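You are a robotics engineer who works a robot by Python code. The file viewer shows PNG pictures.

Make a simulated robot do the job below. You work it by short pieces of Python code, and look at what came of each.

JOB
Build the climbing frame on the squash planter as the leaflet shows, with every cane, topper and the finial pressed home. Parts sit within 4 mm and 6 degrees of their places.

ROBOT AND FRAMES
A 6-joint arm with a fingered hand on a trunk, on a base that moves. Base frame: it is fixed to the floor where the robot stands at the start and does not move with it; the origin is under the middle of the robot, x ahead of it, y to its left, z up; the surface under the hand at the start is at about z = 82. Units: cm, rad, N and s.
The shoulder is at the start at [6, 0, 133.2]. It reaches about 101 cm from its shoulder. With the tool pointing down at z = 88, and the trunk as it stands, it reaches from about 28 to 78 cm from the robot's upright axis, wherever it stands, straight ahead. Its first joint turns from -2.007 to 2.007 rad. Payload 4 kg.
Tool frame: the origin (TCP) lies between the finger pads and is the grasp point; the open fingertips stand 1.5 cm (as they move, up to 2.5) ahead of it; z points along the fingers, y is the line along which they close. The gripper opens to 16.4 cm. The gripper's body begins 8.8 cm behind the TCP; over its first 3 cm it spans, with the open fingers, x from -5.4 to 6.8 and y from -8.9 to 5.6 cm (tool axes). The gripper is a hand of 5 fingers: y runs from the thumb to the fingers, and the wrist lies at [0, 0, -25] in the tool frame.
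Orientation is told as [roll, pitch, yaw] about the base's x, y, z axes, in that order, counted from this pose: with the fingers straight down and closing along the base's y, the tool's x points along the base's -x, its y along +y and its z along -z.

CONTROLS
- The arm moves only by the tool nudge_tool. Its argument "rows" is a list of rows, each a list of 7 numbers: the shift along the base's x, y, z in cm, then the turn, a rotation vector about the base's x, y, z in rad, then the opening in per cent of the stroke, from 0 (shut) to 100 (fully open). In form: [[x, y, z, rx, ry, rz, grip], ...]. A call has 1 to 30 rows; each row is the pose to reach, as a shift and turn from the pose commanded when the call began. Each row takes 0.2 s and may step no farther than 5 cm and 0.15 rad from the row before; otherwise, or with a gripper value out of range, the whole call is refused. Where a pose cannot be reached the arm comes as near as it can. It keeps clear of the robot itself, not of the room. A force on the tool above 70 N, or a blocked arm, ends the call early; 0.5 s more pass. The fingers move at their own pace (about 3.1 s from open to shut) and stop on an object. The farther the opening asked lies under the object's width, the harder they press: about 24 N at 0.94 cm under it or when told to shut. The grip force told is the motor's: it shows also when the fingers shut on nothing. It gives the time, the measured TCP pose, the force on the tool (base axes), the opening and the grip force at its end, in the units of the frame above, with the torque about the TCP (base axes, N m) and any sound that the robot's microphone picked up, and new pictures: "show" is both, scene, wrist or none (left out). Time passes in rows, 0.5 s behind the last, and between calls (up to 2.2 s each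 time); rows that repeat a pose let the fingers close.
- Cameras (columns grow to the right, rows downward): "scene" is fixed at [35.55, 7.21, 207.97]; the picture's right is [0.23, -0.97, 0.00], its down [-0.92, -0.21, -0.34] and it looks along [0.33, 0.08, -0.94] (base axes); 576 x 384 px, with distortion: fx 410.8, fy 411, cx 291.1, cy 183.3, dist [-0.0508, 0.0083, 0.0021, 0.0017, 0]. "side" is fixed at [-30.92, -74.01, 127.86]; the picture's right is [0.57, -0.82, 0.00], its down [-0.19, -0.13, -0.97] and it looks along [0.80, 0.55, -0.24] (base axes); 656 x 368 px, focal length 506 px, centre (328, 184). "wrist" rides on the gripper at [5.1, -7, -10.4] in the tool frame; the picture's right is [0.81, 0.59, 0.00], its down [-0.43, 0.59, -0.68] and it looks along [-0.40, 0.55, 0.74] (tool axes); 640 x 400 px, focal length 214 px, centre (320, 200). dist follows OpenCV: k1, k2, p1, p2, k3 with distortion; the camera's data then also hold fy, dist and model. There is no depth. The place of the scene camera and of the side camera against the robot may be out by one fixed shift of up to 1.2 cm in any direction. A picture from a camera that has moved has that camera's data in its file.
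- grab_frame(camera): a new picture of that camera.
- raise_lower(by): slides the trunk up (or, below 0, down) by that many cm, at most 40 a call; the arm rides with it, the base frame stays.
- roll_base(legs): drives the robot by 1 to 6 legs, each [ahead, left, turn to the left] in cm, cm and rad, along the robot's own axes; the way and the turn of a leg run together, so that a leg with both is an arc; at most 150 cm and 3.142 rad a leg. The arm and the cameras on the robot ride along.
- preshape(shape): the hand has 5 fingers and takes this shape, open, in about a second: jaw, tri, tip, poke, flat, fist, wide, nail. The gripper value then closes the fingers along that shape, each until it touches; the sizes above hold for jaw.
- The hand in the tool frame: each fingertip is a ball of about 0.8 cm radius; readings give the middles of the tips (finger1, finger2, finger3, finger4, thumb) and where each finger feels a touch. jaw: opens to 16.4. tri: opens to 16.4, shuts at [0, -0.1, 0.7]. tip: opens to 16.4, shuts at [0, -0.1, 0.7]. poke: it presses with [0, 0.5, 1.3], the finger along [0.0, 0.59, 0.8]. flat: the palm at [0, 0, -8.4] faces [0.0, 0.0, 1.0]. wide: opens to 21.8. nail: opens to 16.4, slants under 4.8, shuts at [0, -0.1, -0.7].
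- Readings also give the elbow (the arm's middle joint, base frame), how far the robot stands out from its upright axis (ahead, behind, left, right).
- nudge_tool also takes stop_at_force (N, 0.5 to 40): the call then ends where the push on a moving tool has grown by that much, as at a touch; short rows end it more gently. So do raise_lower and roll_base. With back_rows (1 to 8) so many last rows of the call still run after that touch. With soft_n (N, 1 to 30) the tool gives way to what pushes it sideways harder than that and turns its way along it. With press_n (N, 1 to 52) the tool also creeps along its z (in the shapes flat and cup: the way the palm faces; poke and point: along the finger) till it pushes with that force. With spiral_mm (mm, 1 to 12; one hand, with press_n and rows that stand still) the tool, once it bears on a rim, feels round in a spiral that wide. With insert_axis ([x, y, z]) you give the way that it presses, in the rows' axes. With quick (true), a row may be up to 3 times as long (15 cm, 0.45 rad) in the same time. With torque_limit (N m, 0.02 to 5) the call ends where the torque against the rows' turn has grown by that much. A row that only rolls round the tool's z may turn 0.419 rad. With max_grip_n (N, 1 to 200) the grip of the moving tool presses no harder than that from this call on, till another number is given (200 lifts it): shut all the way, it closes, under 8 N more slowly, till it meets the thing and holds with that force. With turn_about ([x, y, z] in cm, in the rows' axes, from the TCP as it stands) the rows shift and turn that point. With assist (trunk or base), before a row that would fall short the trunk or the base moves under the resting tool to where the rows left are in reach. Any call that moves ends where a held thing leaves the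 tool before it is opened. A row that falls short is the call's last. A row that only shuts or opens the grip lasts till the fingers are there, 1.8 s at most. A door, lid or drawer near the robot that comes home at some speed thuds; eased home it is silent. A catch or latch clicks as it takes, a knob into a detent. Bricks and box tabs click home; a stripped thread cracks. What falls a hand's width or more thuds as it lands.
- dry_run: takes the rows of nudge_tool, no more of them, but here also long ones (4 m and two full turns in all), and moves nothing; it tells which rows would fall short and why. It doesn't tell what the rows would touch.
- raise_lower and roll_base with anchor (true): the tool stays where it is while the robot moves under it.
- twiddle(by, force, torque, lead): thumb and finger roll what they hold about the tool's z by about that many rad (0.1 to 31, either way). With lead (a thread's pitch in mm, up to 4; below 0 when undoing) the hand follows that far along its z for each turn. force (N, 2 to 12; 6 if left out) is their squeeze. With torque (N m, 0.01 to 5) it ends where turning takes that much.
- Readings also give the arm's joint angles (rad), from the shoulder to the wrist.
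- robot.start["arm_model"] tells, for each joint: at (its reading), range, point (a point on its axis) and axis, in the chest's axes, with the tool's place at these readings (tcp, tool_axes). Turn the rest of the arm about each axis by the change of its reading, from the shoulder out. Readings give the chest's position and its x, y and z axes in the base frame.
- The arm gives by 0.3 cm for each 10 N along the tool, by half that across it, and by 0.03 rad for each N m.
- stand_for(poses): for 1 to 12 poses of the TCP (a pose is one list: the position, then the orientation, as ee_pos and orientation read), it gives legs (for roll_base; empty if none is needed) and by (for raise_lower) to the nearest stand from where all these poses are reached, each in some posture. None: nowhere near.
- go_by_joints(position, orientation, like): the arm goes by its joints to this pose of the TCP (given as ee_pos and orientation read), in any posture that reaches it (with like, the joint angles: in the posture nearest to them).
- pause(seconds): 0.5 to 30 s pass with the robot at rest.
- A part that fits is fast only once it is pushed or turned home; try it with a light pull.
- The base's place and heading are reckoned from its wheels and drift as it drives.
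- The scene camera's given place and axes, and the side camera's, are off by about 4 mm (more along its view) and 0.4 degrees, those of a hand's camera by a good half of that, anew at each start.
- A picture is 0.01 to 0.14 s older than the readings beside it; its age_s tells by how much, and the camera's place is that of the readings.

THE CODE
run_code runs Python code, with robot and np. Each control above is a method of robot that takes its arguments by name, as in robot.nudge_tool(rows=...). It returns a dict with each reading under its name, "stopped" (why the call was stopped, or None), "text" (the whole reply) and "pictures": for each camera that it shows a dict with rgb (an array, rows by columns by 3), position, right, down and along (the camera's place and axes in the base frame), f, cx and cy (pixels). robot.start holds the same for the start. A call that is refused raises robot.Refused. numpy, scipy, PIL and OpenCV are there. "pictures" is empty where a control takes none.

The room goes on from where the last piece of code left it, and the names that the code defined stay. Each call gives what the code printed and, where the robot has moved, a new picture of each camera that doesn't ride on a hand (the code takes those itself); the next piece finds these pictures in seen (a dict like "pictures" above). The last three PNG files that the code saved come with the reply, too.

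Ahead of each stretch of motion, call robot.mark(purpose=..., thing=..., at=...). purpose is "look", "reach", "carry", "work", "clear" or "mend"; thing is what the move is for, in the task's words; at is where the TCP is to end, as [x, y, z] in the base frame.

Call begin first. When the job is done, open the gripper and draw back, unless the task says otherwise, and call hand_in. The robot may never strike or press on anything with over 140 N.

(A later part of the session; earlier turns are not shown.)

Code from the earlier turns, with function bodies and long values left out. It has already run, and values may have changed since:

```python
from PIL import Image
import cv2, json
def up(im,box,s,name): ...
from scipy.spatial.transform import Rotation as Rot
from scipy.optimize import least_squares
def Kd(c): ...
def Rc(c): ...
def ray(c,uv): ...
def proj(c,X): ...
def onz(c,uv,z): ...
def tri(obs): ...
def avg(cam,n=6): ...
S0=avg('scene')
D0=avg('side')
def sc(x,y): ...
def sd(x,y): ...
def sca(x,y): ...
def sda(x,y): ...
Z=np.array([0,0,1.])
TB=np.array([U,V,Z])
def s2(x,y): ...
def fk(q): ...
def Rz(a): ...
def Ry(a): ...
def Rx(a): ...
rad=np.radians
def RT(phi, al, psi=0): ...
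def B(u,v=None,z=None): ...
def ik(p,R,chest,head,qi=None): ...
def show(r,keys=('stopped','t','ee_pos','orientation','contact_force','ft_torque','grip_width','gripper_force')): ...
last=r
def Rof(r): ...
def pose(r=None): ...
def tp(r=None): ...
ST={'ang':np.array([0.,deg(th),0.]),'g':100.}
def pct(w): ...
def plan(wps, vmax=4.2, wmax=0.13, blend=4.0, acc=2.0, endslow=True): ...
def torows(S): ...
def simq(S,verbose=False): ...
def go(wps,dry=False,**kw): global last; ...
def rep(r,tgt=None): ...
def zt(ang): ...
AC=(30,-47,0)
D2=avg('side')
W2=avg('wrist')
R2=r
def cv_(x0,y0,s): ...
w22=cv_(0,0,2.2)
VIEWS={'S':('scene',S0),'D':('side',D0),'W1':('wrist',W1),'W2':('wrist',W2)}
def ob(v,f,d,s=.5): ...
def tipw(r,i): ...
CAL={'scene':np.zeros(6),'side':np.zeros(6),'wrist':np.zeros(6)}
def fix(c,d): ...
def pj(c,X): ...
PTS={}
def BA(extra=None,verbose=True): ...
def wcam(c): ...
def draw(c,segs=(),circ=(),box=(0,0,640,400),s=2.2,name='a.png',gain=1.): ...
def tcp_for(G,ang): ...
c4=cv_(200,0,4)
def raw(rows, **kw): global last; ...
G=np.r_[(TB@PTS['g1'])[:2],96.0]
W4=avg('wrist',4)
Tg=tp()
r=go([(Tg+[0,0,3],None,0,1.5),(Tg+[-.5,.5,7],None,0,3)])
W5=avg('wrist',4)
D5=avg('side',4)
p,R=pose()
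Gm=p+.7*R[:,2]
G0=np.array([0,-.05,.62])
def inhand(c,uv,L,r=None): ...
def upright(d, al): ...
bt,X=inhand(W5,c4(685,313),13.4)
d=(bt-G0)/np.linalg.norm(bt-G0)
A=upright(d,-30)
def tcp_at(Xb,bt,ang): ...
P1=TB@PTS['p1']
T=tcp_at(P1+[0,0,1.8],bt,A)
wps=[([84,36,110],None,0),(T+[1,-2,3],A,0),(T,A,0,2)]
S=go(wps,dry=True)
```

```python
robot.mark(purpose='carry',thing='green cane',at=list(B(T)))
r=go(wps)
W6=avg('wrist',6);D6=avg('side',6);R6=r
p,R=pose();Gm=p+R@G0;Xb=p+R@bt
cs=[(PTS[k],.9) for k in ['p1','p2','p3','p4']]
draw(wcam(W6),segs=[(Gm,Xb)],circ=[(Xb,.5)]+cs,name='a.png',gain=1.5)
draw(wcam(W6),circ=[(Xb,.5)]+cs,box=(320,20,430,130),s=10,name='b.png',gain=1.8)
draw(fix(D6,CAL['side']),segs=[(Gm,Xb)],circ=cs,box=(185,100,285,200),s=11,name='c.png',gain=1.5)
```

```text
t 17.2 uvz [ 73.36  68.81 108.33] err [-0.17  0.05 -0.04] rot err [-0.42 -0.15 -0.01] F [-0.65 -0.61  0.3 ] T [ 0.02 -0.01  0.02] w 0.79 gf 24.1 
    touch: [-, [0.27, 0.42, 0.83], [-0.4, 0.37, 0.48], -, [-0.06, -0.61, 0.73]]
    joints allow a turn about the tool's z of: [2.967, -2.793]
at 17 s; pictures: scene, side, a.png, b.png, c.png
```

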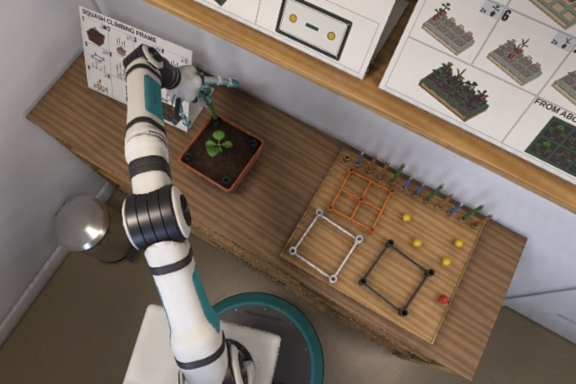

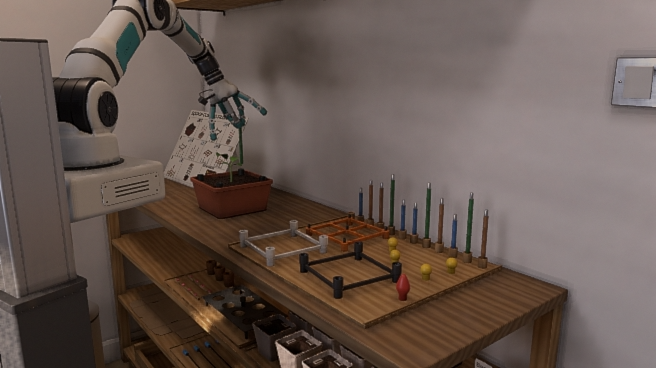

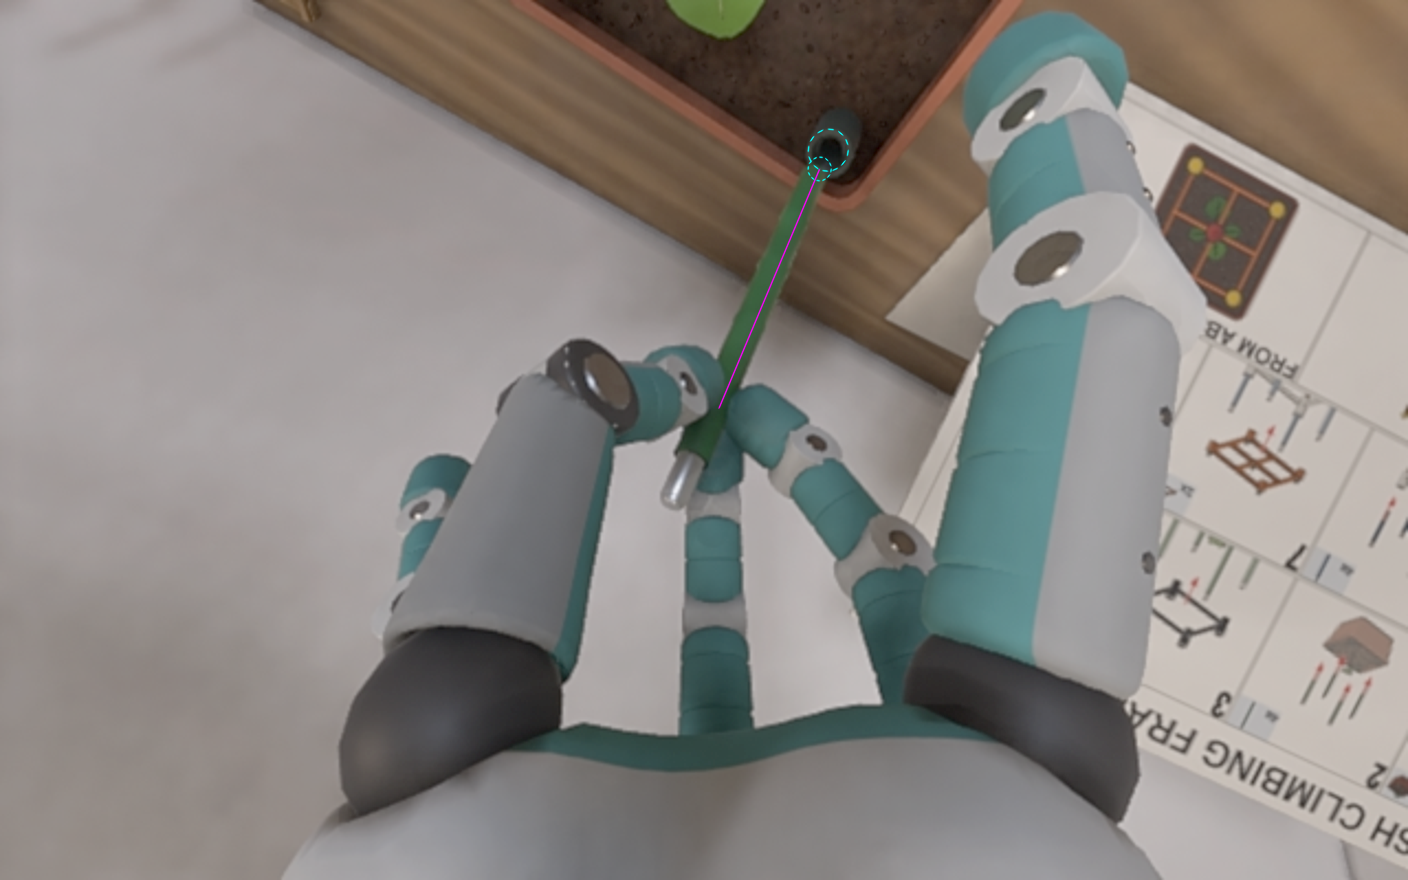

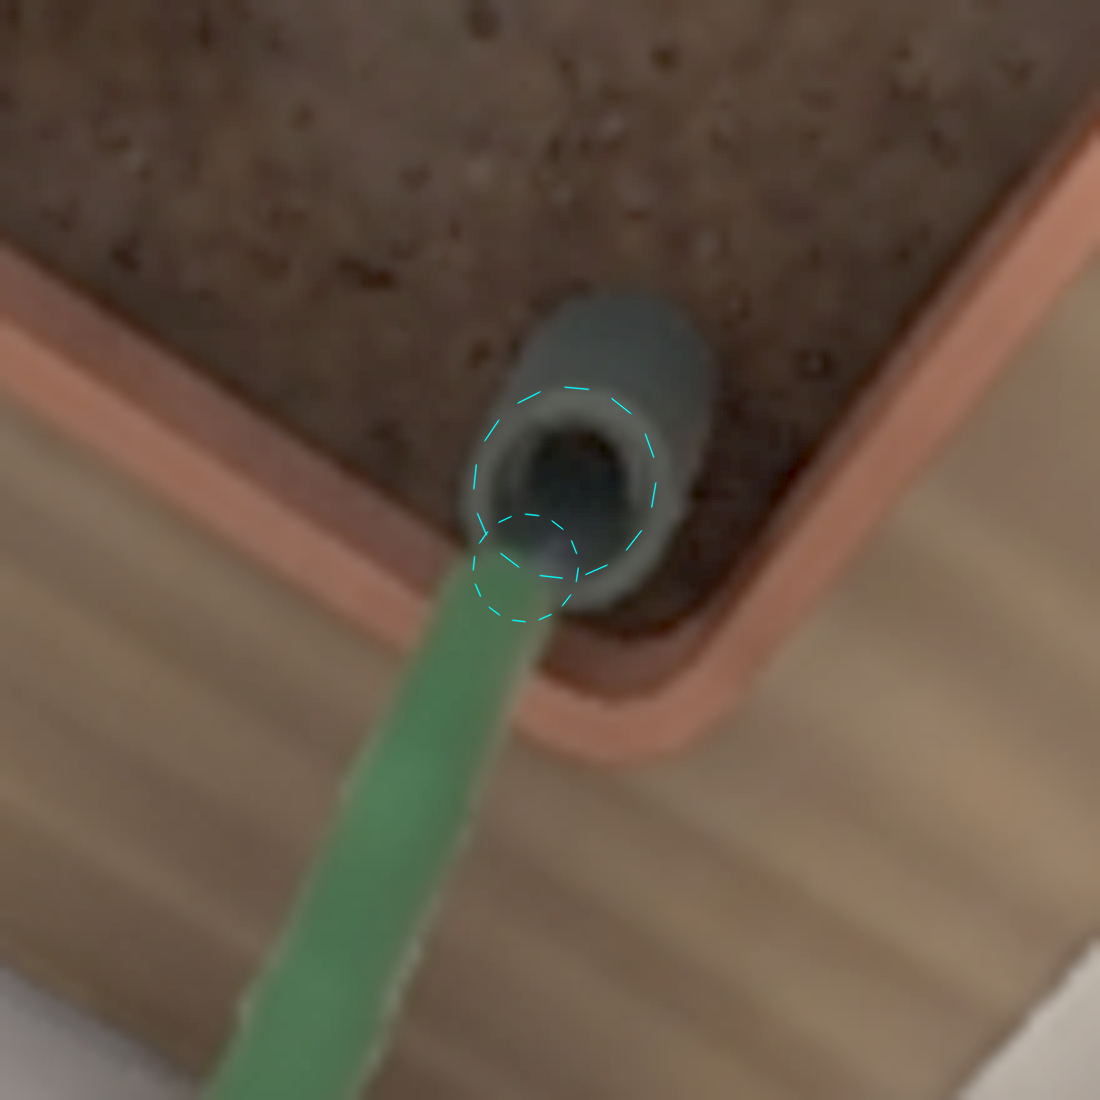

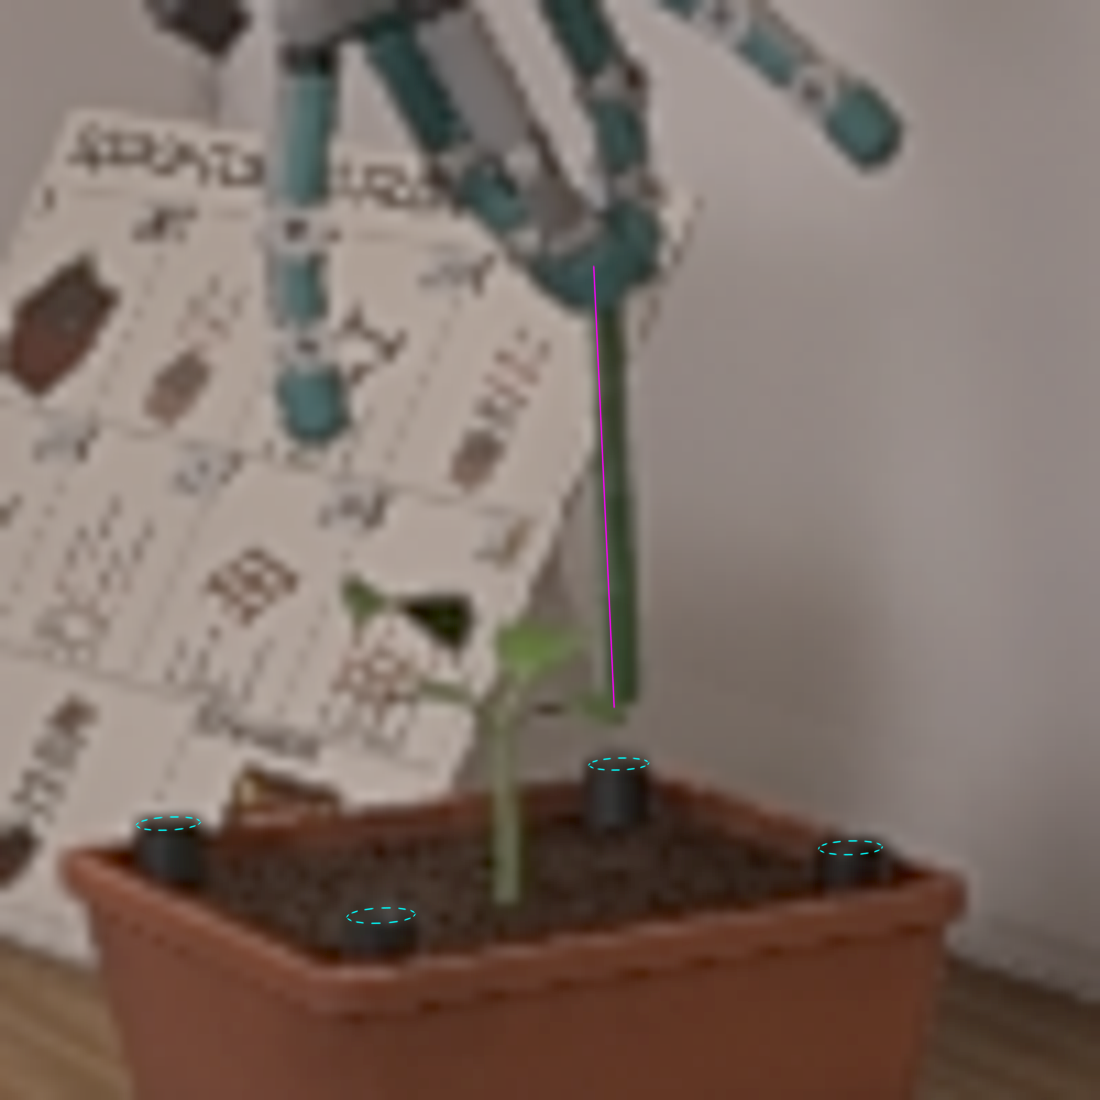

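```python
c10=cv_(320,20,10);d11=cv_(185,100,11)
VIEWS['W6']=('wrist',W6);ob('W6',c10,dict(p1=(566,500)),.3)
C=BA()
for k in ['p1','p2','p3','p4']: print(k,TB@PTS[k])
Xs=onz(wcam(W6),c10(566,500),PTS['p1'][2]);print('socket',TB@Xs)
Dc=fix(D6,CAL['side'])
for L in (13.1,13.25,13.4):
    bt,X=inhand(W6,c10(505,580),L);print(L,bt,TB@X,(pj(Dc,X)-[185,100]+.5)*11,(pj(Dc,Xs)-[185,100]+.5)*11,upright(bt-G0,-30))
```

```text
scene [-0.14  0.12 -0.19] [ 0.23 -0.16 -0.27]
side [-0.19  0.24  1.19] [-0.15 -0.34  0.04]
wrist [-0.22 -0.16 -0.03] [ 0.22  0.03 -0.2 ]
shift [ 0.01  0.21 -0.23] cost 35.95846539900671
  res W1 o1 [-0.53  1.51]
  res W3 R3f2 [-1.91  3.37]
p1 [73.82 68.67 92.59]
p2 [73.16 54.29 92.59]
p3 [58.83 54.99 92.59]
p4 [59.38 69.3  92.59]
socket [73.83 68.68 92.59]
13.1 [ 5.59 -0.3  12.46] [73.63 68.42 94.67] [615.66 698.58] [619.64 763.65] (np.float64(25.298947138851354), -30, np.float64(-2.5540076725074625))
13.25 [ 5.6  -0.25 12.63] [73.72 68.43 94.52] [618.15 703.04] [619.64 763.65] (np.float64(25.009544975516633), -30, np.float64(-2.0282235081183724))
13.4 [ 5.6  -0.2  12.79] [73.8  68.44 94.38] [620.62 707.47] [619.64 763.65] (np.float64(24.72942782864325), -30, np.float64(-1.5049799755311977))
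at 17 s; pictures: none, as the robot has not moved
```

```python
bt,X=inhand(W6,c10(505,580),13.25)
A=upright(bt-G0,-30);Xb=TB@X+[-.03,.29,0]
T1=tcp_at(Xb+[0,0,-1.0],bt,A);T2=tcp_at(Xb+[0,0,-5.0],bt,A)
robot.mark(purpose='work',thing='green cane',at=list(B(T2)))
r=go([(T1,A,0,.5),(T2,A,0,.5)],blend=.3,stop_at_force=6)
ST['ang']=np.array(A)
print('bottom',TB@(pose()[0]+pose()[1]@bt))
W7=avg('wrist',4)
p,R=pose();Gm=p+R@G0;Xb=p+R@bt
draw(wcam(W7),segs=[(Gm,Xb)],circ=[(PTS['p1'],1.)],box=(260,30,440,250),s=5,name='b.png',gain=1.8)
```

```text
t 19.8 uvz [ 73.51  69.03 104.79] err [0.02 0.14 1.45] rot err [ 0.63  0.22 -0.56] F [-2.39  0.32  1.3 ] T [ 0.02  0.02 -0.02] w 0.78 gf 23.3 STOP:stopped in row 11: the force on the tool changed by as much as was asked; the commanded pose now lies on the row's line, as far along as the tool got
    touch: [-, [0.3, 0.39, 0.73], [-0.29, 0.51, 0.46], -, [0.02, -0.6, 0.59]]
    joints allow a turn about the tool's z of: [2.967, -2.967]
    heard: snap
    stopped in row 11: the force on the tool changed by as much as was asked; the commanded pose now lies on the row's line, as far along as the tool got
bottom [73.71 68.86 90.98]
at 20 s; pictures: scene, side, b.png
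```

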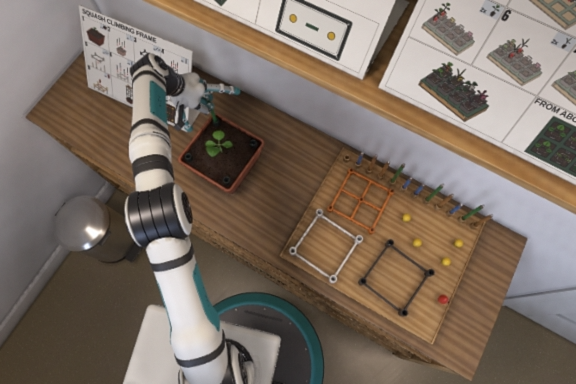

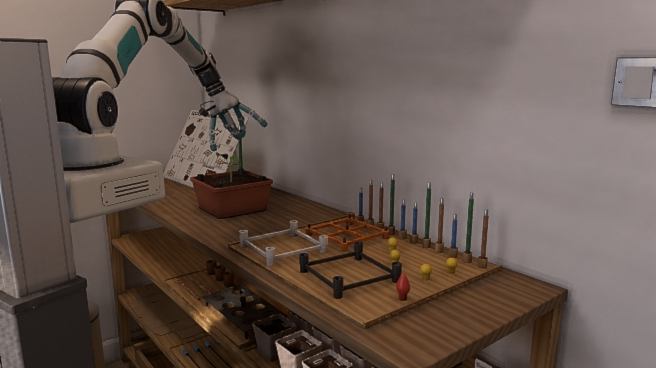

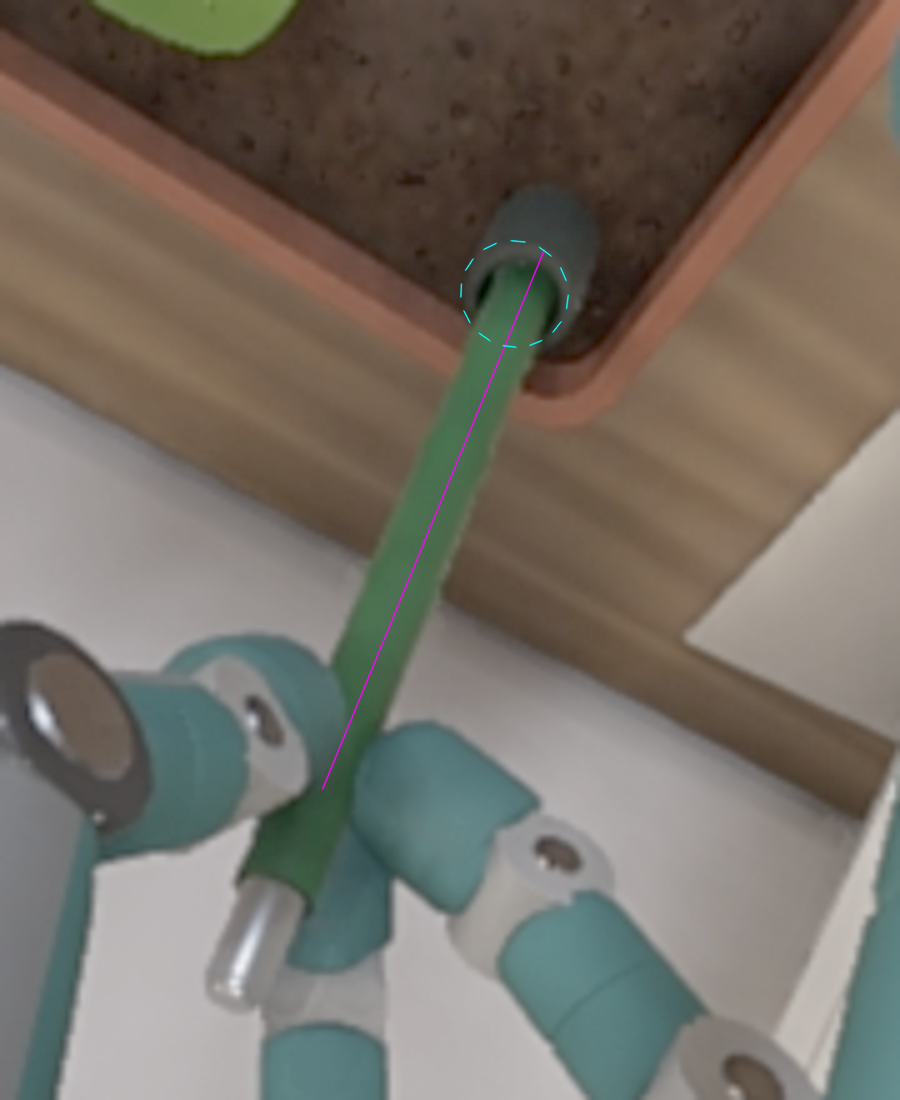

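```python
r=raw([[0,0,-.2,0],[0,0,-.4,0],[0,0,-.5,0]],stop_at_force=16)
r=raw([[0,0,.25,0],[0,0,.5,0],[0,0,.65,0]])
```

```text
t 20.7 uvz [ 73.32  68.74 104.62]  rot err [ 0.14 -0.05 -0.04] F [-3.65  0.68 10.  ] T [-0.02 -0.01 -0.03] w 0.79 gf 24.5 
    touch: [-, [0.28, 0.44, 0.76], [-0.32, 0.47, 0.52], -, [-0.02, -0.62, 0.58]]
    joints allow a turn about the tool's z of: [2.967, -2.967]
t 21.5 uvz [ 73.45  69.01 104.72]  rot err [0.07 0.03 0.02] F [-3.52  0.93  0.8 ] T [ 0.05  0.03 -0.03] w 0.78 gf 24.1 
    touch: [-, [0.43, 0.38, 0.72], [-0.33, 0.46, 0.52], -, [-0.02, -0.6, 0.56]]
    joints allow a turn about the tool's z of: [2.967, -2.967]
at 22 s; pictures: scene, side
```

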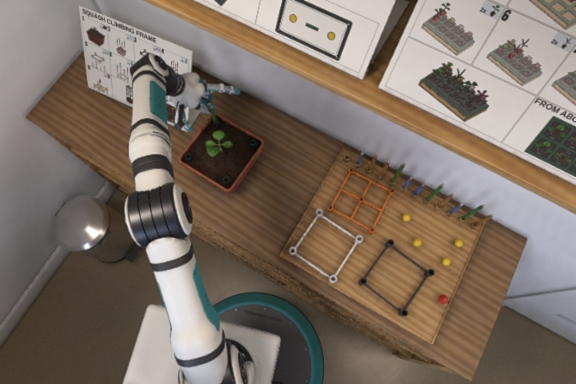

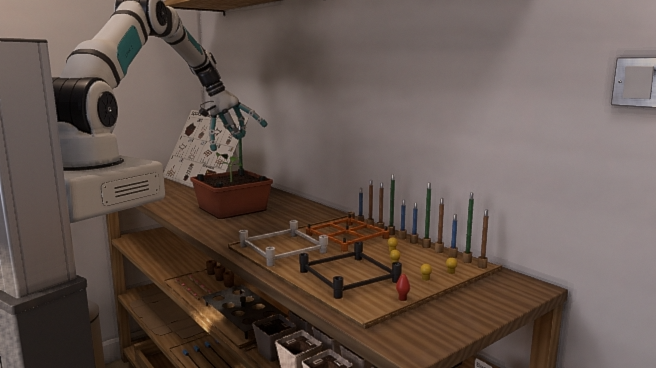

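```python
r=raw([[0,0,.2,0],[0,0,.35,0]])
```

```text
t 22.2 uvz [ 73.44  68.95 104.77]  rot err [ 0.09  0.18 -0.03] F [-1.99  2.43 -6.9 ] T [ 0.04  0.   -0.02] w 0.77 gf 23.5 
    touch: [-, [0.4, 0.42, 0.72], [-0.39, 0.51, 0.48], -, [-0.05, -0.52, 0.6]]
    joints allow a turn about the tool's z of: [2.967, -2.967]
at 22 s; pictures: scene, side
```

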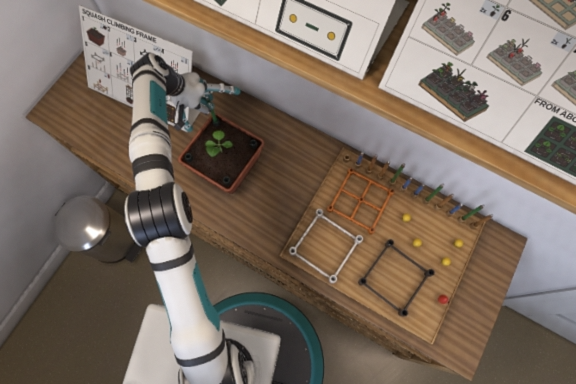

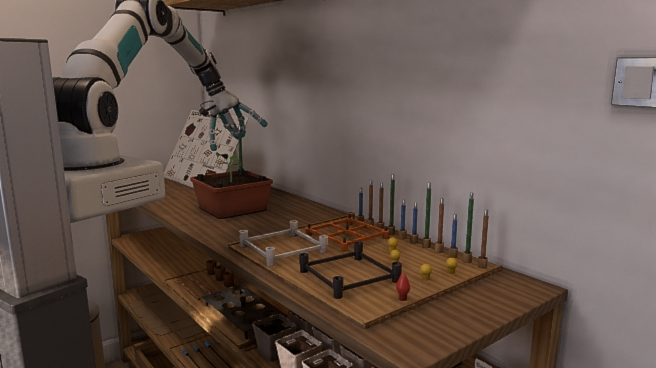

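```python
FANG=rad(np.array([-18,54,126,198,270.]))
def finger(r,idle=False):
    b=np.array([4.3,-8.8])
    if idle: t=np.array([r,-.5-(r-11.1)*.75]);dl=rad(-20-(r-11.1)*20)
    else: t=np.array([r,.65]);dl=rad(np.interp(r,[1,2.4,3.4,9],[42,36,31,0]))
    j=t+2.25*np.array([np.sin(dl),-np.cos(dl)])
    d=np.linalg.norm(j-b);e=(j-b)/d;a=min((25-3.55**2+d*d)/(2*d),5);h=np.sqrt(max(25-a*a,0))
    k=b+a*e+h*np.array([e[1],-e[0]]);return [b,k,j,t]
def handpts(w,shape='tri'):
    # spheres (x,y,z,r,label) in the tool frame
    out=[];r=max(w/2+.8,1.1)
    for i,a in enumerate(FANG):
        idle=shape=='tri' and i in(0,3)
        J=finger(11.1 if w<1.2 else 11.8,True) if idle else finger(r)
        for n in range(3):
            for s in np.linspace(0,1,7):
                q=J[n]*(1-s)+J[n+1]*s;out.append((q[0]*np.cos(a),q[0]*np.sin(a),q[1],.85 if n==2 else .95,i+1))
    for z,rr in [(-9.3,5.4),(-10.5,5.2),(-12,4.7),(-13.5,3.8),(-15,3.1),(-16.5,3.1),(-18,3.1),(-18.7,4.2),(-21,4.2),(-23,4.4),(-25,4.6),(-27,4.2),(-29,2.5)]:
        for a in np.linspace(0,2*np.pi,24,endpoint=False): out.append(((rr-.4)*np.cos(a),(rr-.4)*np.sin(a),z,.4,6))
    out.append((5.1*1.05,-7*1.05,-10.9,1.7,7));out.append((4.6,-6.3,-12.5,1.,7))
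    return np.array(out)
def overlay(c,r,w,box,s,name,shape='tri'):
    im=np.array(Image.fromarray(c['rgb']).crop(box).resize((int((box[2]-box[0])*s),int((box[3]-box[1])*s)),Image.BICUBIC))
    im=(255*(im/255.)**(1/1.5)).astype(np.uint8)
    p,R=pose(r)
    for h in handpts(w,shape):
        X=p+R@h[:3];uv=(pj(c,X)-box[:2]+.5)*s
        cv2.circle(im,tuple(uv.astype(int)),2 if h[4]!=7 else int(h[3]*c['f']/np.linalg.norm(X-c['position'])*s),(255,0,255),1)
    Image.fromarray(im).save(name)
overlay(fix(D2,CAL['side']),R2,5,(270,50,400,190),8,'a.png')
overlay(fix(D6,CAL['side']),R6,.8,(175,40,285,160),9,'b.png')
# wall and shelf with calibrated cameras
Sc=fix(S0,CAL['scene']);Dc=fix(D0,CAL['side'])
o1,v1=ray(Sc,s2(352,0));o2,v2=ray(Sc,s2(1440,531));n=np.cross(v1,v2)
o,v=ray(Dc,(130+122/4-.5,28/4-.5)); t=((o1-o)@n)/(v@n); X=o+t*v;print('shelf corner',TB@X,TB@onz(Sc,s2(352,0),X[2]),TB@onz(Sc,s2(900,262),X[2]))
for p in [(1000,222),(1408,418),(790,216)]: print('bench back',TB@onz(wcam(W2),w22(*p),82.1))
print(TB@onz(wcam(W2),w22(1005,285),82.1))
```

```text
shelf corner [ 68.59 115.92 147.59] [ 68.49  71.09 147.59] [ 68.4   24.73 147.59]
bench back [88.86 38.79 82.1 ]
bench back [92.25 61.93 82.1 ]
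bench back [92.38 27.8  82.1 ]
[92.26 41.13 82.1 ]
at 22 s; pictures: a.png, b.png
```

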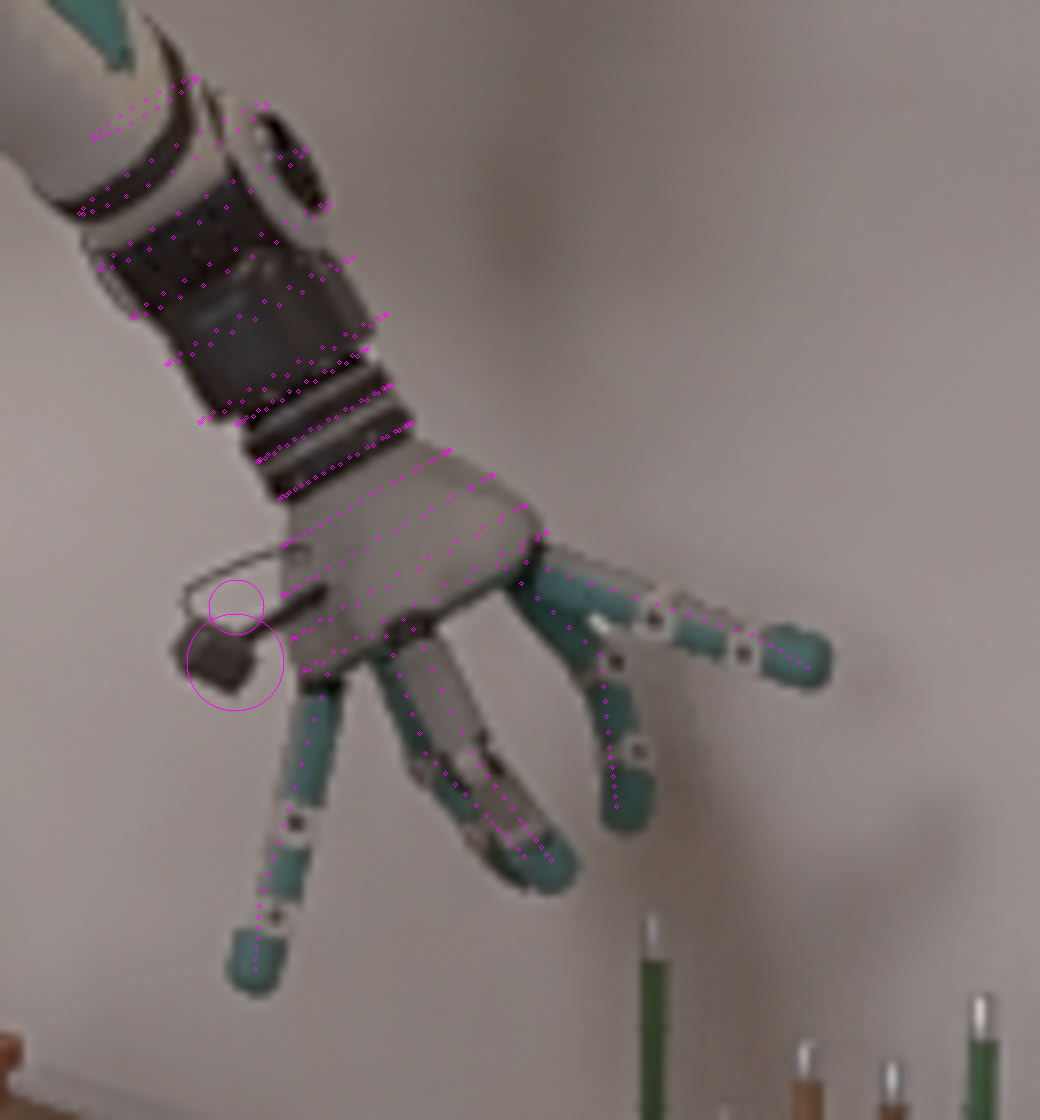

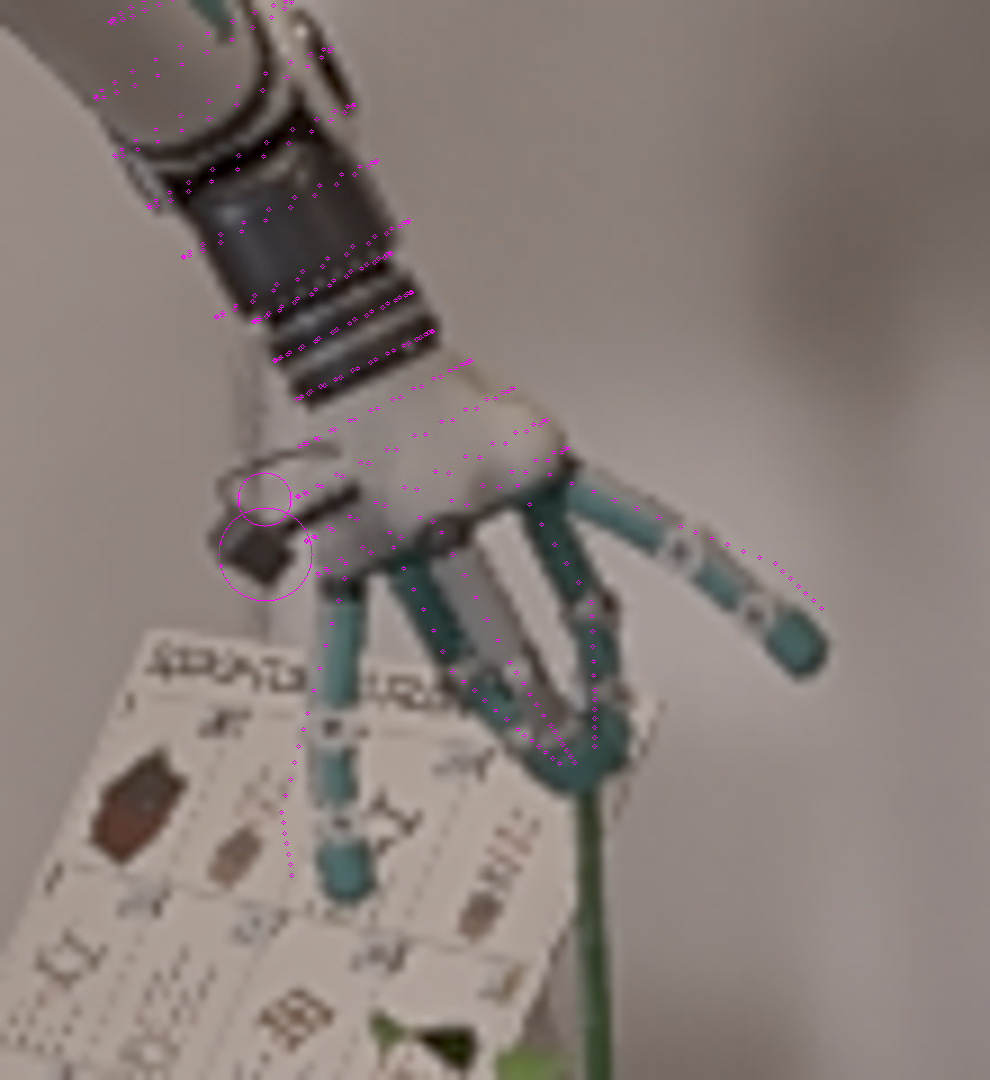

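```python
print(R6['fingertips'],last['fingertips'])
OB={}  # capsules a,b,r in table frame
def cap(a,b,r): return (np.array(a,float),np.array(b,float),r)
CANE={k:TB@PTS[k] for k in PTS if k[0] in 'gnb' and len(k)==2}
for k,p in CANE.items(): OB[k]=[cap([p[0],p[1],82.5],[p[0],p[1],p[2]+.35],.5),cap([p[0],p[1],82.5],[p[0],p[1],84],1.)]
def ringcaps(P,z0,z1,zb,cross=False):
    L=[cap([*p[:2],z0+.7],[*p[:2],z1-.7],1.1) for p in P]+[cap([*P[i][:2],zb],[*P[(i+1)%4][:2],zb],.45) for i in range(4)]
    if cross:
        L+=[cap([*((P[i]+P[i+1])/2)[:2],zb],[*((P[i+2]+P[(i+3)%4])/2)[:2],zb],.4) for i in range(2)]
    return L
def sq(n): return [TB@PTS[n+str(i)] for i in range(1,5)]
OB['k']=ringcaps(sq('k'),82.5,86.6,84.2);OB['w']=ringcaps(sq('w'),82.5,86.6,84.2);OB['o']=ringcaps(sq('o'),82.5,85.6,84.2,True)
for k in ['y1','y2','y3','y4']: p=TB@PTS[k];OB[k]=[cap(p-[0,0,1.5],p,1.15)]
p=TB@PTS['red'];OB['red']=[cap(p-[0,0,1.5],p+[0,0,1.2],1.3)]
SK={i:TB@PTS['p%d'%i] for i in range(1,5)}
OB['plant']=[cap([63.3,61.6,99],[63.5,64,99.3],2.),cap([68.3,63.9,97.5],[67.7,60.2,96.5],2.)]
OB['planter']=[cap([*SK[i][:2],90],[*SK[i%4+1][:2],90],2.6) for i in SK]
OB['leaflet']=[cap([70+14*s,81,82+26*s],[67+14*s,123,82+26*s],.5) for s in np.linspace(0,1,12)]
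OB['g1']=[cap([*SK[1][:2],91],[*SK[1][:2],107],.5)]
def segd(X,a,b):
    d=b-a;t=np.clip((X-a)@d/max(d@d,1e-9),0,1);return np.linalg.norm(X-a-t[:,None]*d,axis=1)
HP={}
def clear(S,shape='tri',skip=(),held=None,top=4,arm=True,wmin=.8):
    best={}
    S=np.atleast_2d(S)
    if len(S)>1: S=np.array([S[i]+(S[i+1]-S[i])*t for i in range(len(S)-1) for t in(0,.33,.67)]+[S[-1]])
    for n,s in enumerate(S):
        w=round(max(s[6]*.1642,wmin),1)
        if (w,shape) not in HP: HP[w,shape]=handpts(w,shape)
        h=HP[w,shape]
        if held is not None: h=np.vstack([h,held])
        X=s[:3]+h[:,:3]@(TB@RT(*s[3:6])).T
        D={'wall':92.5-X[:,0],'board':X[:,2]-82.5,
           'shelf':np.hypot(np.maximum(68.4-X[:,0],0),np.maximum(147.5-X[:,2],0))-np.maximum(np.minimum(X[:,0]-68.4,X[:,2]-147.5),0)}
        for k,L in OB.items():
            if k not in skip: D[k]=np.min([segd(X,a,b)-r for a,b,r in L],0)
        for k,d in D.items():
            d=d-h[:,3];i=d.argmin()
            if k not in best or d[i]<best[k][0]: best[k]=(round(float(d[i]),2),int(h[i,4]),round(n/3,1))
    return sorted(best.items(),key=lambda x:x[1][0])[:top]
for al in (-47,-60,-70):
  for gz in (96,96.6):
    A=(30,al,0);T=tcp_for([*CANE['g2'][:2],gz],A)
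    print(al,gz,clear(np.r_[T,A,pct(2.8)],skip=['g2']),clear(np.r_[T,A,0],skip=['g2'],top=2))
```

```text
[[8.91, -2.86, 0.53], [0.65, 0.79, 0.56], [-0.71, 0.71, 0.56], [-8.89, -2.91, 0.5], [0.04, -1.16, 0.53]] [[8.91, -2.86, 0.53], [0.72, 0.79, 0.66], [-0.58, 0.76, 0.61], [-8.89, -2.91, 0.5], [0.01, -1.0, 0.64]]
-47 96 [('n2', (-0.6, 2, 0.0)), ('wall', (1.22, 3, 0.0)), ('n1', (1.45, 2, 0.0)), ('b2', (3.18, 5, 0.0))] [('n2', (-0.11, 2, 0.0)), ('wall', (1.73, 4, 0.0))]
-47 96.6 [('n2', (-0.04, 2, 0.0)), ('wall', (1.22, 3, 0.0)), ('n1', (1.95, 2, 0.0)), ('b2', (3.63, 5, 0.0))] [('n2', (0.39, 2, 0.0)), ('wall', (1.73, 4, 0.0))]
-60 96 [('n2', (-0.04, 2, 0.0)), ('wall', (0.7, 3, 0.0)), ('n1', (1.82, 2, 0.0)), ('b2', (3.53, 5, 0.0))] [('n2', (0.15, 2, 0.0)), ('wall', (1.43, 3, 0.0))]
-60 96.6 [('n2', (0.37, 2, 0.0)), ('wall', (0.7, 3, 0.0)), ('n1', (2.27, 2, 0.0)), ('b2', (3.96, 5, 0.0))] [('n2', (0.59, 2, 0.0)), ('wall', (1.43, 3, 0.0))]
-70 96 [('wall', (0.45, 3, 0.0)), ('n2', (0.56, 2, 0.0)), ('n1', (2.56, 2, 0.0)), ('g3', (3.79, 4, 0.0))] [('n2', (0.57, 2, 0.0)), ('wall', (1.17, 3, 0.0))]
-70 96.6 [('wall', (0.45, 3, 0.0)), ('n2', (0.87, 2, 0.0)), ('n1', (2.94, 2, 0.0)), ('b2', (4.22, 5, 0.0))] [('n2', (0.92, 2, 0.0)), ('wall', (1.17, 3, 0.0))]
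at 22 s; pictures: none, as the robot has not moved
```

```python
def handpts(w,shape='tri'):
    out=[];r=max(w/2+.8,1.1)
    for i,a in enumerate(FANG):
        idle=shape=='tri' and i in(0,3)
        Js=[finger(r)]
        if idle:
            Js=[finger(11.8,True)]
            if w<2.4: Js.append([np.array(x) for x in([4.3,-8.8],[7.0,-4.6],[8.7,-1.6],[9.36,.52])])
        for J in Js:
          for n in range(3):
            for s in np.linspace(0,1,7):
                q=J[n]*(1-s)+J[n+1]*s;out.append((q[0]*np.cos(a),q[0]*np.sin(a),q[1],.85 if n==2 else .9,i+1))
    for z,rr in [(-9.3,5.4),(-10.5,5.3),(-12,4.7),(-13.5,3.8),(-15,3.1),(-16.5,3.1),(-18,3.1),(-18.7,4.0),(-21,4.0),(-23,4.4),(-25,4.8),(-27,4.4),(-29,2.5)]:
        for a in np.linspace(0,2*np.pi,24,endpoint=False): out.append(((rr-.4)*np.cos(a),(rr-.4)*np.sin(a),z,.4,6))
    out.append((5.1*1.05,-7*1.05,-10.9,1.7,7));out.append((4.6,-6.3,-12.5,1.,7))
    return np.array(out)
HP.clear()
def gox(wps,pre=(),post=(),dry=False,skip=(),held=None,shape='tri',**kw):
    # pre: grip-only rows before the path
    global last
    pk={k:kw.pop(k) for k in list(kw) if k in('vmax','wmax','blend','acc')}
    g0=ST['g']
    if pre: ST['g']=pre[-1]
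    S=plan(wps,**pk);ST['g']=g0
    rows=[[0,0,0,0,0,0,float(g)] for g in pre]+torows(S)
    rows+=[rows[-1][:6]+[float(g)] for g in post]
    info=simq(S)[0];cl=clear(S,skip=skip,held=held,shape=shape)
    print('rows',len(rows),'maxdq',info['maxdq'].max().round(2),'lim',np.delete(info['lim'],2),'j6',np.array(info['j6']),'clear',cl)
    if dry: return S
    assert np.delete(info['lim'],2).min()>.01 and info['err']<.05
    for i in range(0,len(rows),30):
        part=np.array(rows[i:i+30])
        if i:
            b=np.array(rows[i-1]);part[:,:3]-=b[:3]
            part[:,3:6]=(Rot.from_rotvec(part[:,3:6])*Rot.from_rotvec(b[3:6]).inv()).as_rotvec()
        r=robot.nudge_tool(rows=part.tolist(),**kw);last=r
        if r['stopped']: break
    ST['ang']=S[-1,3:6].copy();ST['g']=rows[-1][6]
    if r['stopped']:
        j=np.linalg.norm(S[:,:3]-tp(),axis=1).argmin();ST['ang']=S[j,3:6].copy()
    rep(r,S[-1,:3]);return r
OPEN=pct(2.8)
def reach_cane(k,gz,A,via,dry=False):
    T=tcp_for([*CANE[k][:2],gz],A);p=tp()
    wps=[(p-4.5*zt(ST['ang'])+[0,0,.5],None,OPEN,2.5)]+[(v,None if len(via)>1 and i==0 else A,OPEN) for i,v in enumerate(via)]+[(T-4.5*zt(A)+[0,0,1.],A,OPEN),(T,A,OPEN,1.5)]
    if not dry: robot.mark(purpose='reach',thing={'g':'green','n':'brown','b':'blue'}[k[0]]+' cane',at=list(B(T)))
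    return gox(wps,pre=[OPEN],dry=dry,blend=3),T
AC=(30,-55,0)
S,T=reach_cane('g2',96.9,AC,[[76,45,111]],dry=True)
```

```text
rows 21 maxdq 0.09 lim [1.44 0.88 1.02 2.21 0.24 2.77] j6 [0.69 1.17] clear [('g1', (0.32, 3, 0.3)), ('n2', (0.4, 2, 19.0)), ('g2', (0.51, 3, 17.7)), ('wall', (0.93, 3, 19.0))]
at 22 s; pictures: none, as the robot has not moved
```

```python
def look_grasp(name='a.png'):
    global WG
    WG=avg('wrist',4);p,R=pose();Gm=p+R@G0
    draw(wcam(WG),segs=[(Gm+2.5*Z,Gm-(Gm[2]-84.6)*Z)],circ=[(Gm,.5),(Gm-(Gm[2]-84.6)*Z,.9)],box=(230,30,440,270),s=4,name=name,gain=1.4)
r,T=reach_cane('g2',96.9,AC,[[76,45,111]])
look_grasp()
D7=avg('side',6);S7=avg('scene',6)
draw(fix(D7,CAL['side']),segs=[(PTS['p1'],PTS['p1']+14.6*Z)],box=(185,100,285,200),s=9,name='c.png',gain=1.5)
```

```text
rows 21 maxdq 0.09 lim [1.44 0.88 1.02 2.21 0.24 2.77] j6 [0.69 1.17] clear [('g1', (0.32, 3, 0.3)), ('n2', (0.4, 2, 19.0)), ('g2', (0.51, 3, 17.7)), ('wall', (0.93, 3, 19.0))]
t 29.3 uvz [86.51 11.22 97.99] err [ 0.11 -0.21  0.48] rot err [ 0.02 -0.31  0.6 ] F [ 0.67  0.2  -0.4 ] T [-0.01  0.01  0.  ] w 2.83 gf 0.0 
    joints allow a turn about the tool's z of: [3.142, -2.793]
at 29 s; pictures: scene, side, a.png, c.png
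```

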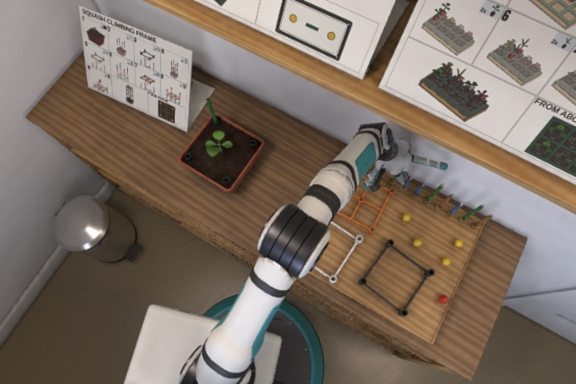

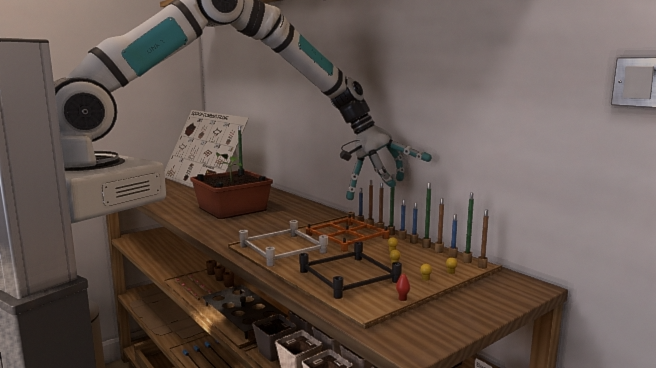

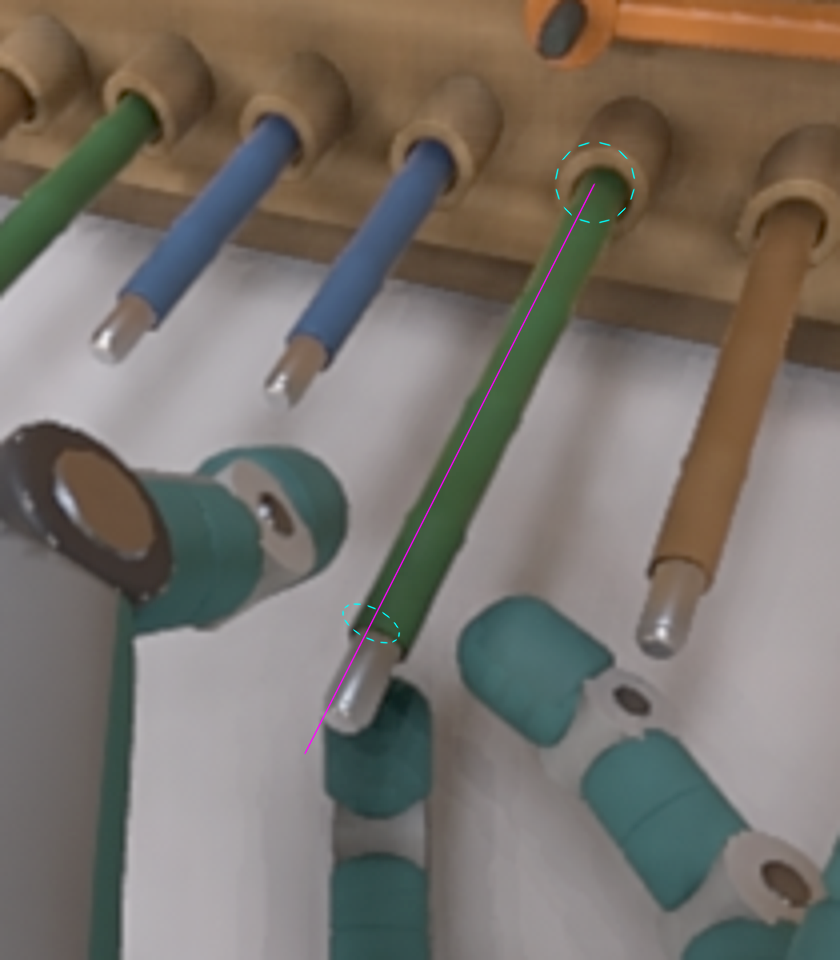

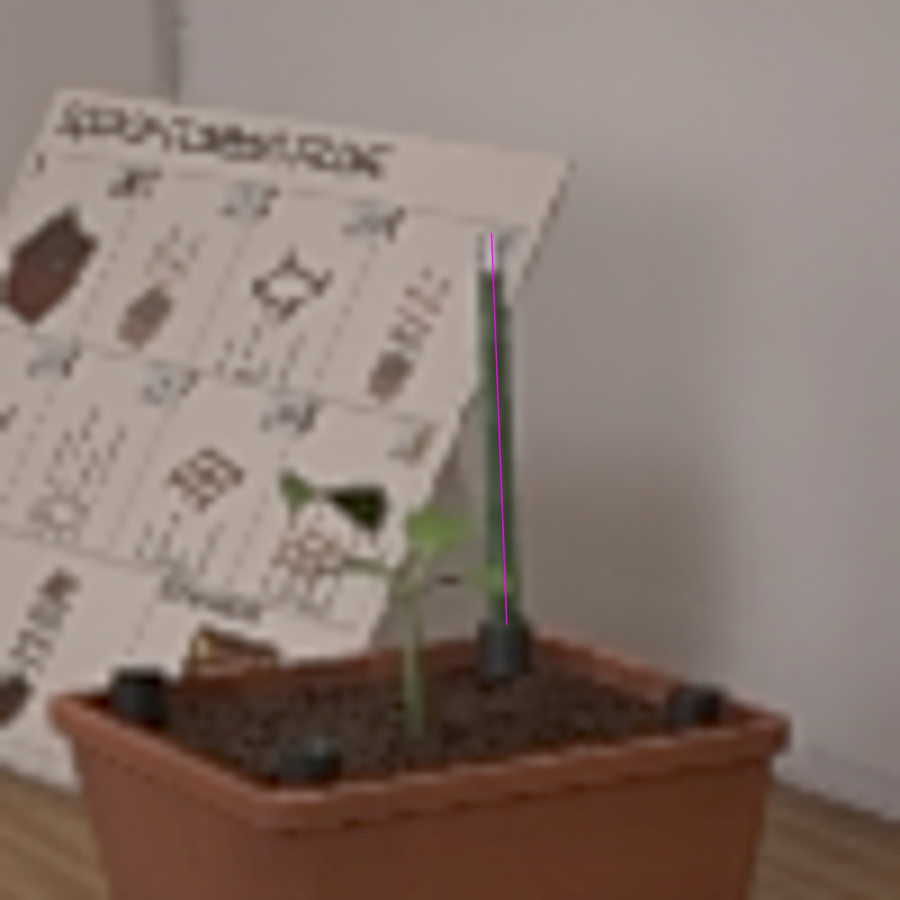

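```python
DH=np.array([5.6,-.2,12.0]);DH/=np.linalg.norm(DH)
ZB=82.8
def grip_at(T,**kw):
    d=T-tp();return raw([[*d,ST['g']],[*d,0],[*d,0]],**kw)
def heldcane(bt):
    d=(bt-G0)/np.linalg.norm(bt-G0)
    return np.array([[*(G0+(bt-G0)*s),.5,9] for s in np.linspace(-.15,.97,20)])
def carry_cane(k,Xs,al,via,hover=1.6,dry=False,skip=()):
    global bt,LL
    p=tp();LL=(p+TB@pose()[1]@G0)[2]-ZB
    bt=G0+LL*DH;A=upright(DH,al)
    T=tcp_at(np.array(Xs)+[0,0,hover],bt,A)
    wps=[(p+[0,0,3.5],None,0,1.6)]+[(v,None if i==0 else A,0) for i,v in enumerate(via)]+[(T+[0,-.5,2.5],A,0),(T,A,0,1.6)]
    if not dry: robot.mark(purpose='carry',thing={'g':'green','n':'brown','b':'blue'}[k[0]]+' cane',at=list(B(T)))
    return gox(wps,dry=dry,blend=3,held=heldcane(G0+LL*DH),skip=[k,*skip])
def look_hover(Xs,rs=1.):
    global WH,DH_,BOX
    WH=avg('wrist',6);DH_=avg('side',6);p,R=pose();Xb=p+R@bt
    c=pj(wcam(WH),(Xb+B(Xs))/2).round().astype(int);BOX=(c[0]-40,c[1]-40,c[0]+40,c[1]+40)
    draw(wcam(WH),circ=[(Xb,.5),(B(Xs),rs)],box=BOX,s=10,name='a.png',gain=1.8)
    Dc=fix(DH_,CAL['side']);c=pj(Dc,B(Xs)).round().astype(int)
    draw(Dc,circ=[(Xb,.5),(B(Xs),rs)],box=(c[0]-20,c[1]-25,c[0]+20,c[1]+15),s=16,name='b.png',gain=1.6)
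    print('pred bottom px',(pj(wcam(WH),Xb)-BOX[:2]+.5)*10,'socket px',(pj(wcam(WH),B(Xs))-BOX[:2]+.5)*10)
r=grip_at(T)
S=carry_cane('g2',SK[2],-20,[[84,15,108]],dry=True)
```

```text
t 31.0 uvz [86.34 11.46 97.44]  rot err [ 0.02 -0.31  0.6 ] F [-0.11  0.7   0.7 ] T [ 0.08 -0.01 -0.02] w 0.88 gf 24.0 
    mean force: [0.15, 0.1, 0.34]
    touch: [-, [0.31, 0.38, 0.71], [-0.41, 0.39, 0.47], -, [-0.05, -0.57, 0.53]]
    joints allow a turn about the tool's z of: [3.142, -2.793]
rows 16 maxdq 0.08 lim [1.6  0.75 0.9  2.2  0.54 2.68] j6 [0.68 0.88] clear [('n2', (1.17, 9, 3.3)), ('planter', (1.51, 9, 15.0)), ('board', (1.66, 9, 0.0)), ('b2', (1.68, 9, 0.0))]
at 31 s; pictures: scene, side
```

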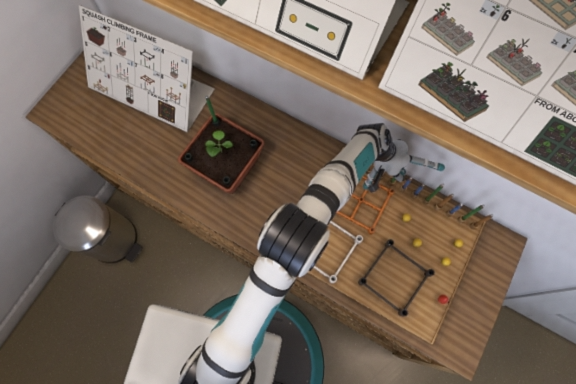

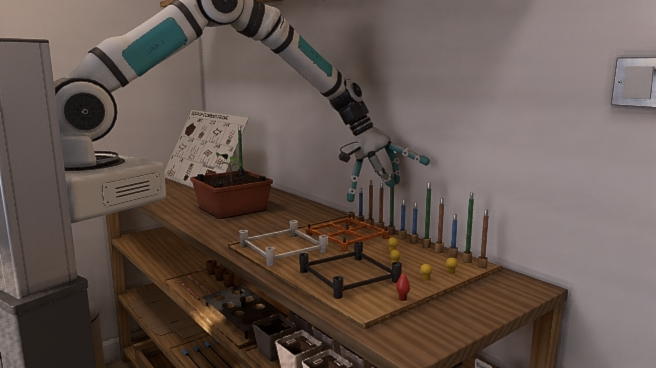

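```python
r=carry_cane('g2',SK[2],-20,[[81.5,14,107]])
look_hover(SK[2])
```

```text
rows 16 maxdq 0.1 lim [1.6  0.73 0.85 2.2  0.54 2.68] j6 [0.68 0.88] clear [('planter', (1.51, 9, 15.0)), ('board', (1.67, 9, 0.0)), ('b2', (1.68, 9, 0.0)), ('wall', (1.7, 3, 0.0))]
t 35.3 uvz [ 72.91  54.61 108.86] err [-0.02  0.19  0.  ] rot err [ 0.18  0.19 -0.51] F [ 0.39 -0.61 -0.1 ] T [ 0.01 -0.01  0.03] w 0.86 gf 24.0 
    touch: [-, [0.28, 0.49, 0.66], [-0.25, 0.42, 0.44], -, [-0.03, -0.66, 0.48]]
    joints allow a turn about the tool's z of: [3.316, -2.618]
pred bottom px [397.63 453.68] socket px [408.43 363.91]
at 35 s; pictures: scene, side, a.png, b.png
```

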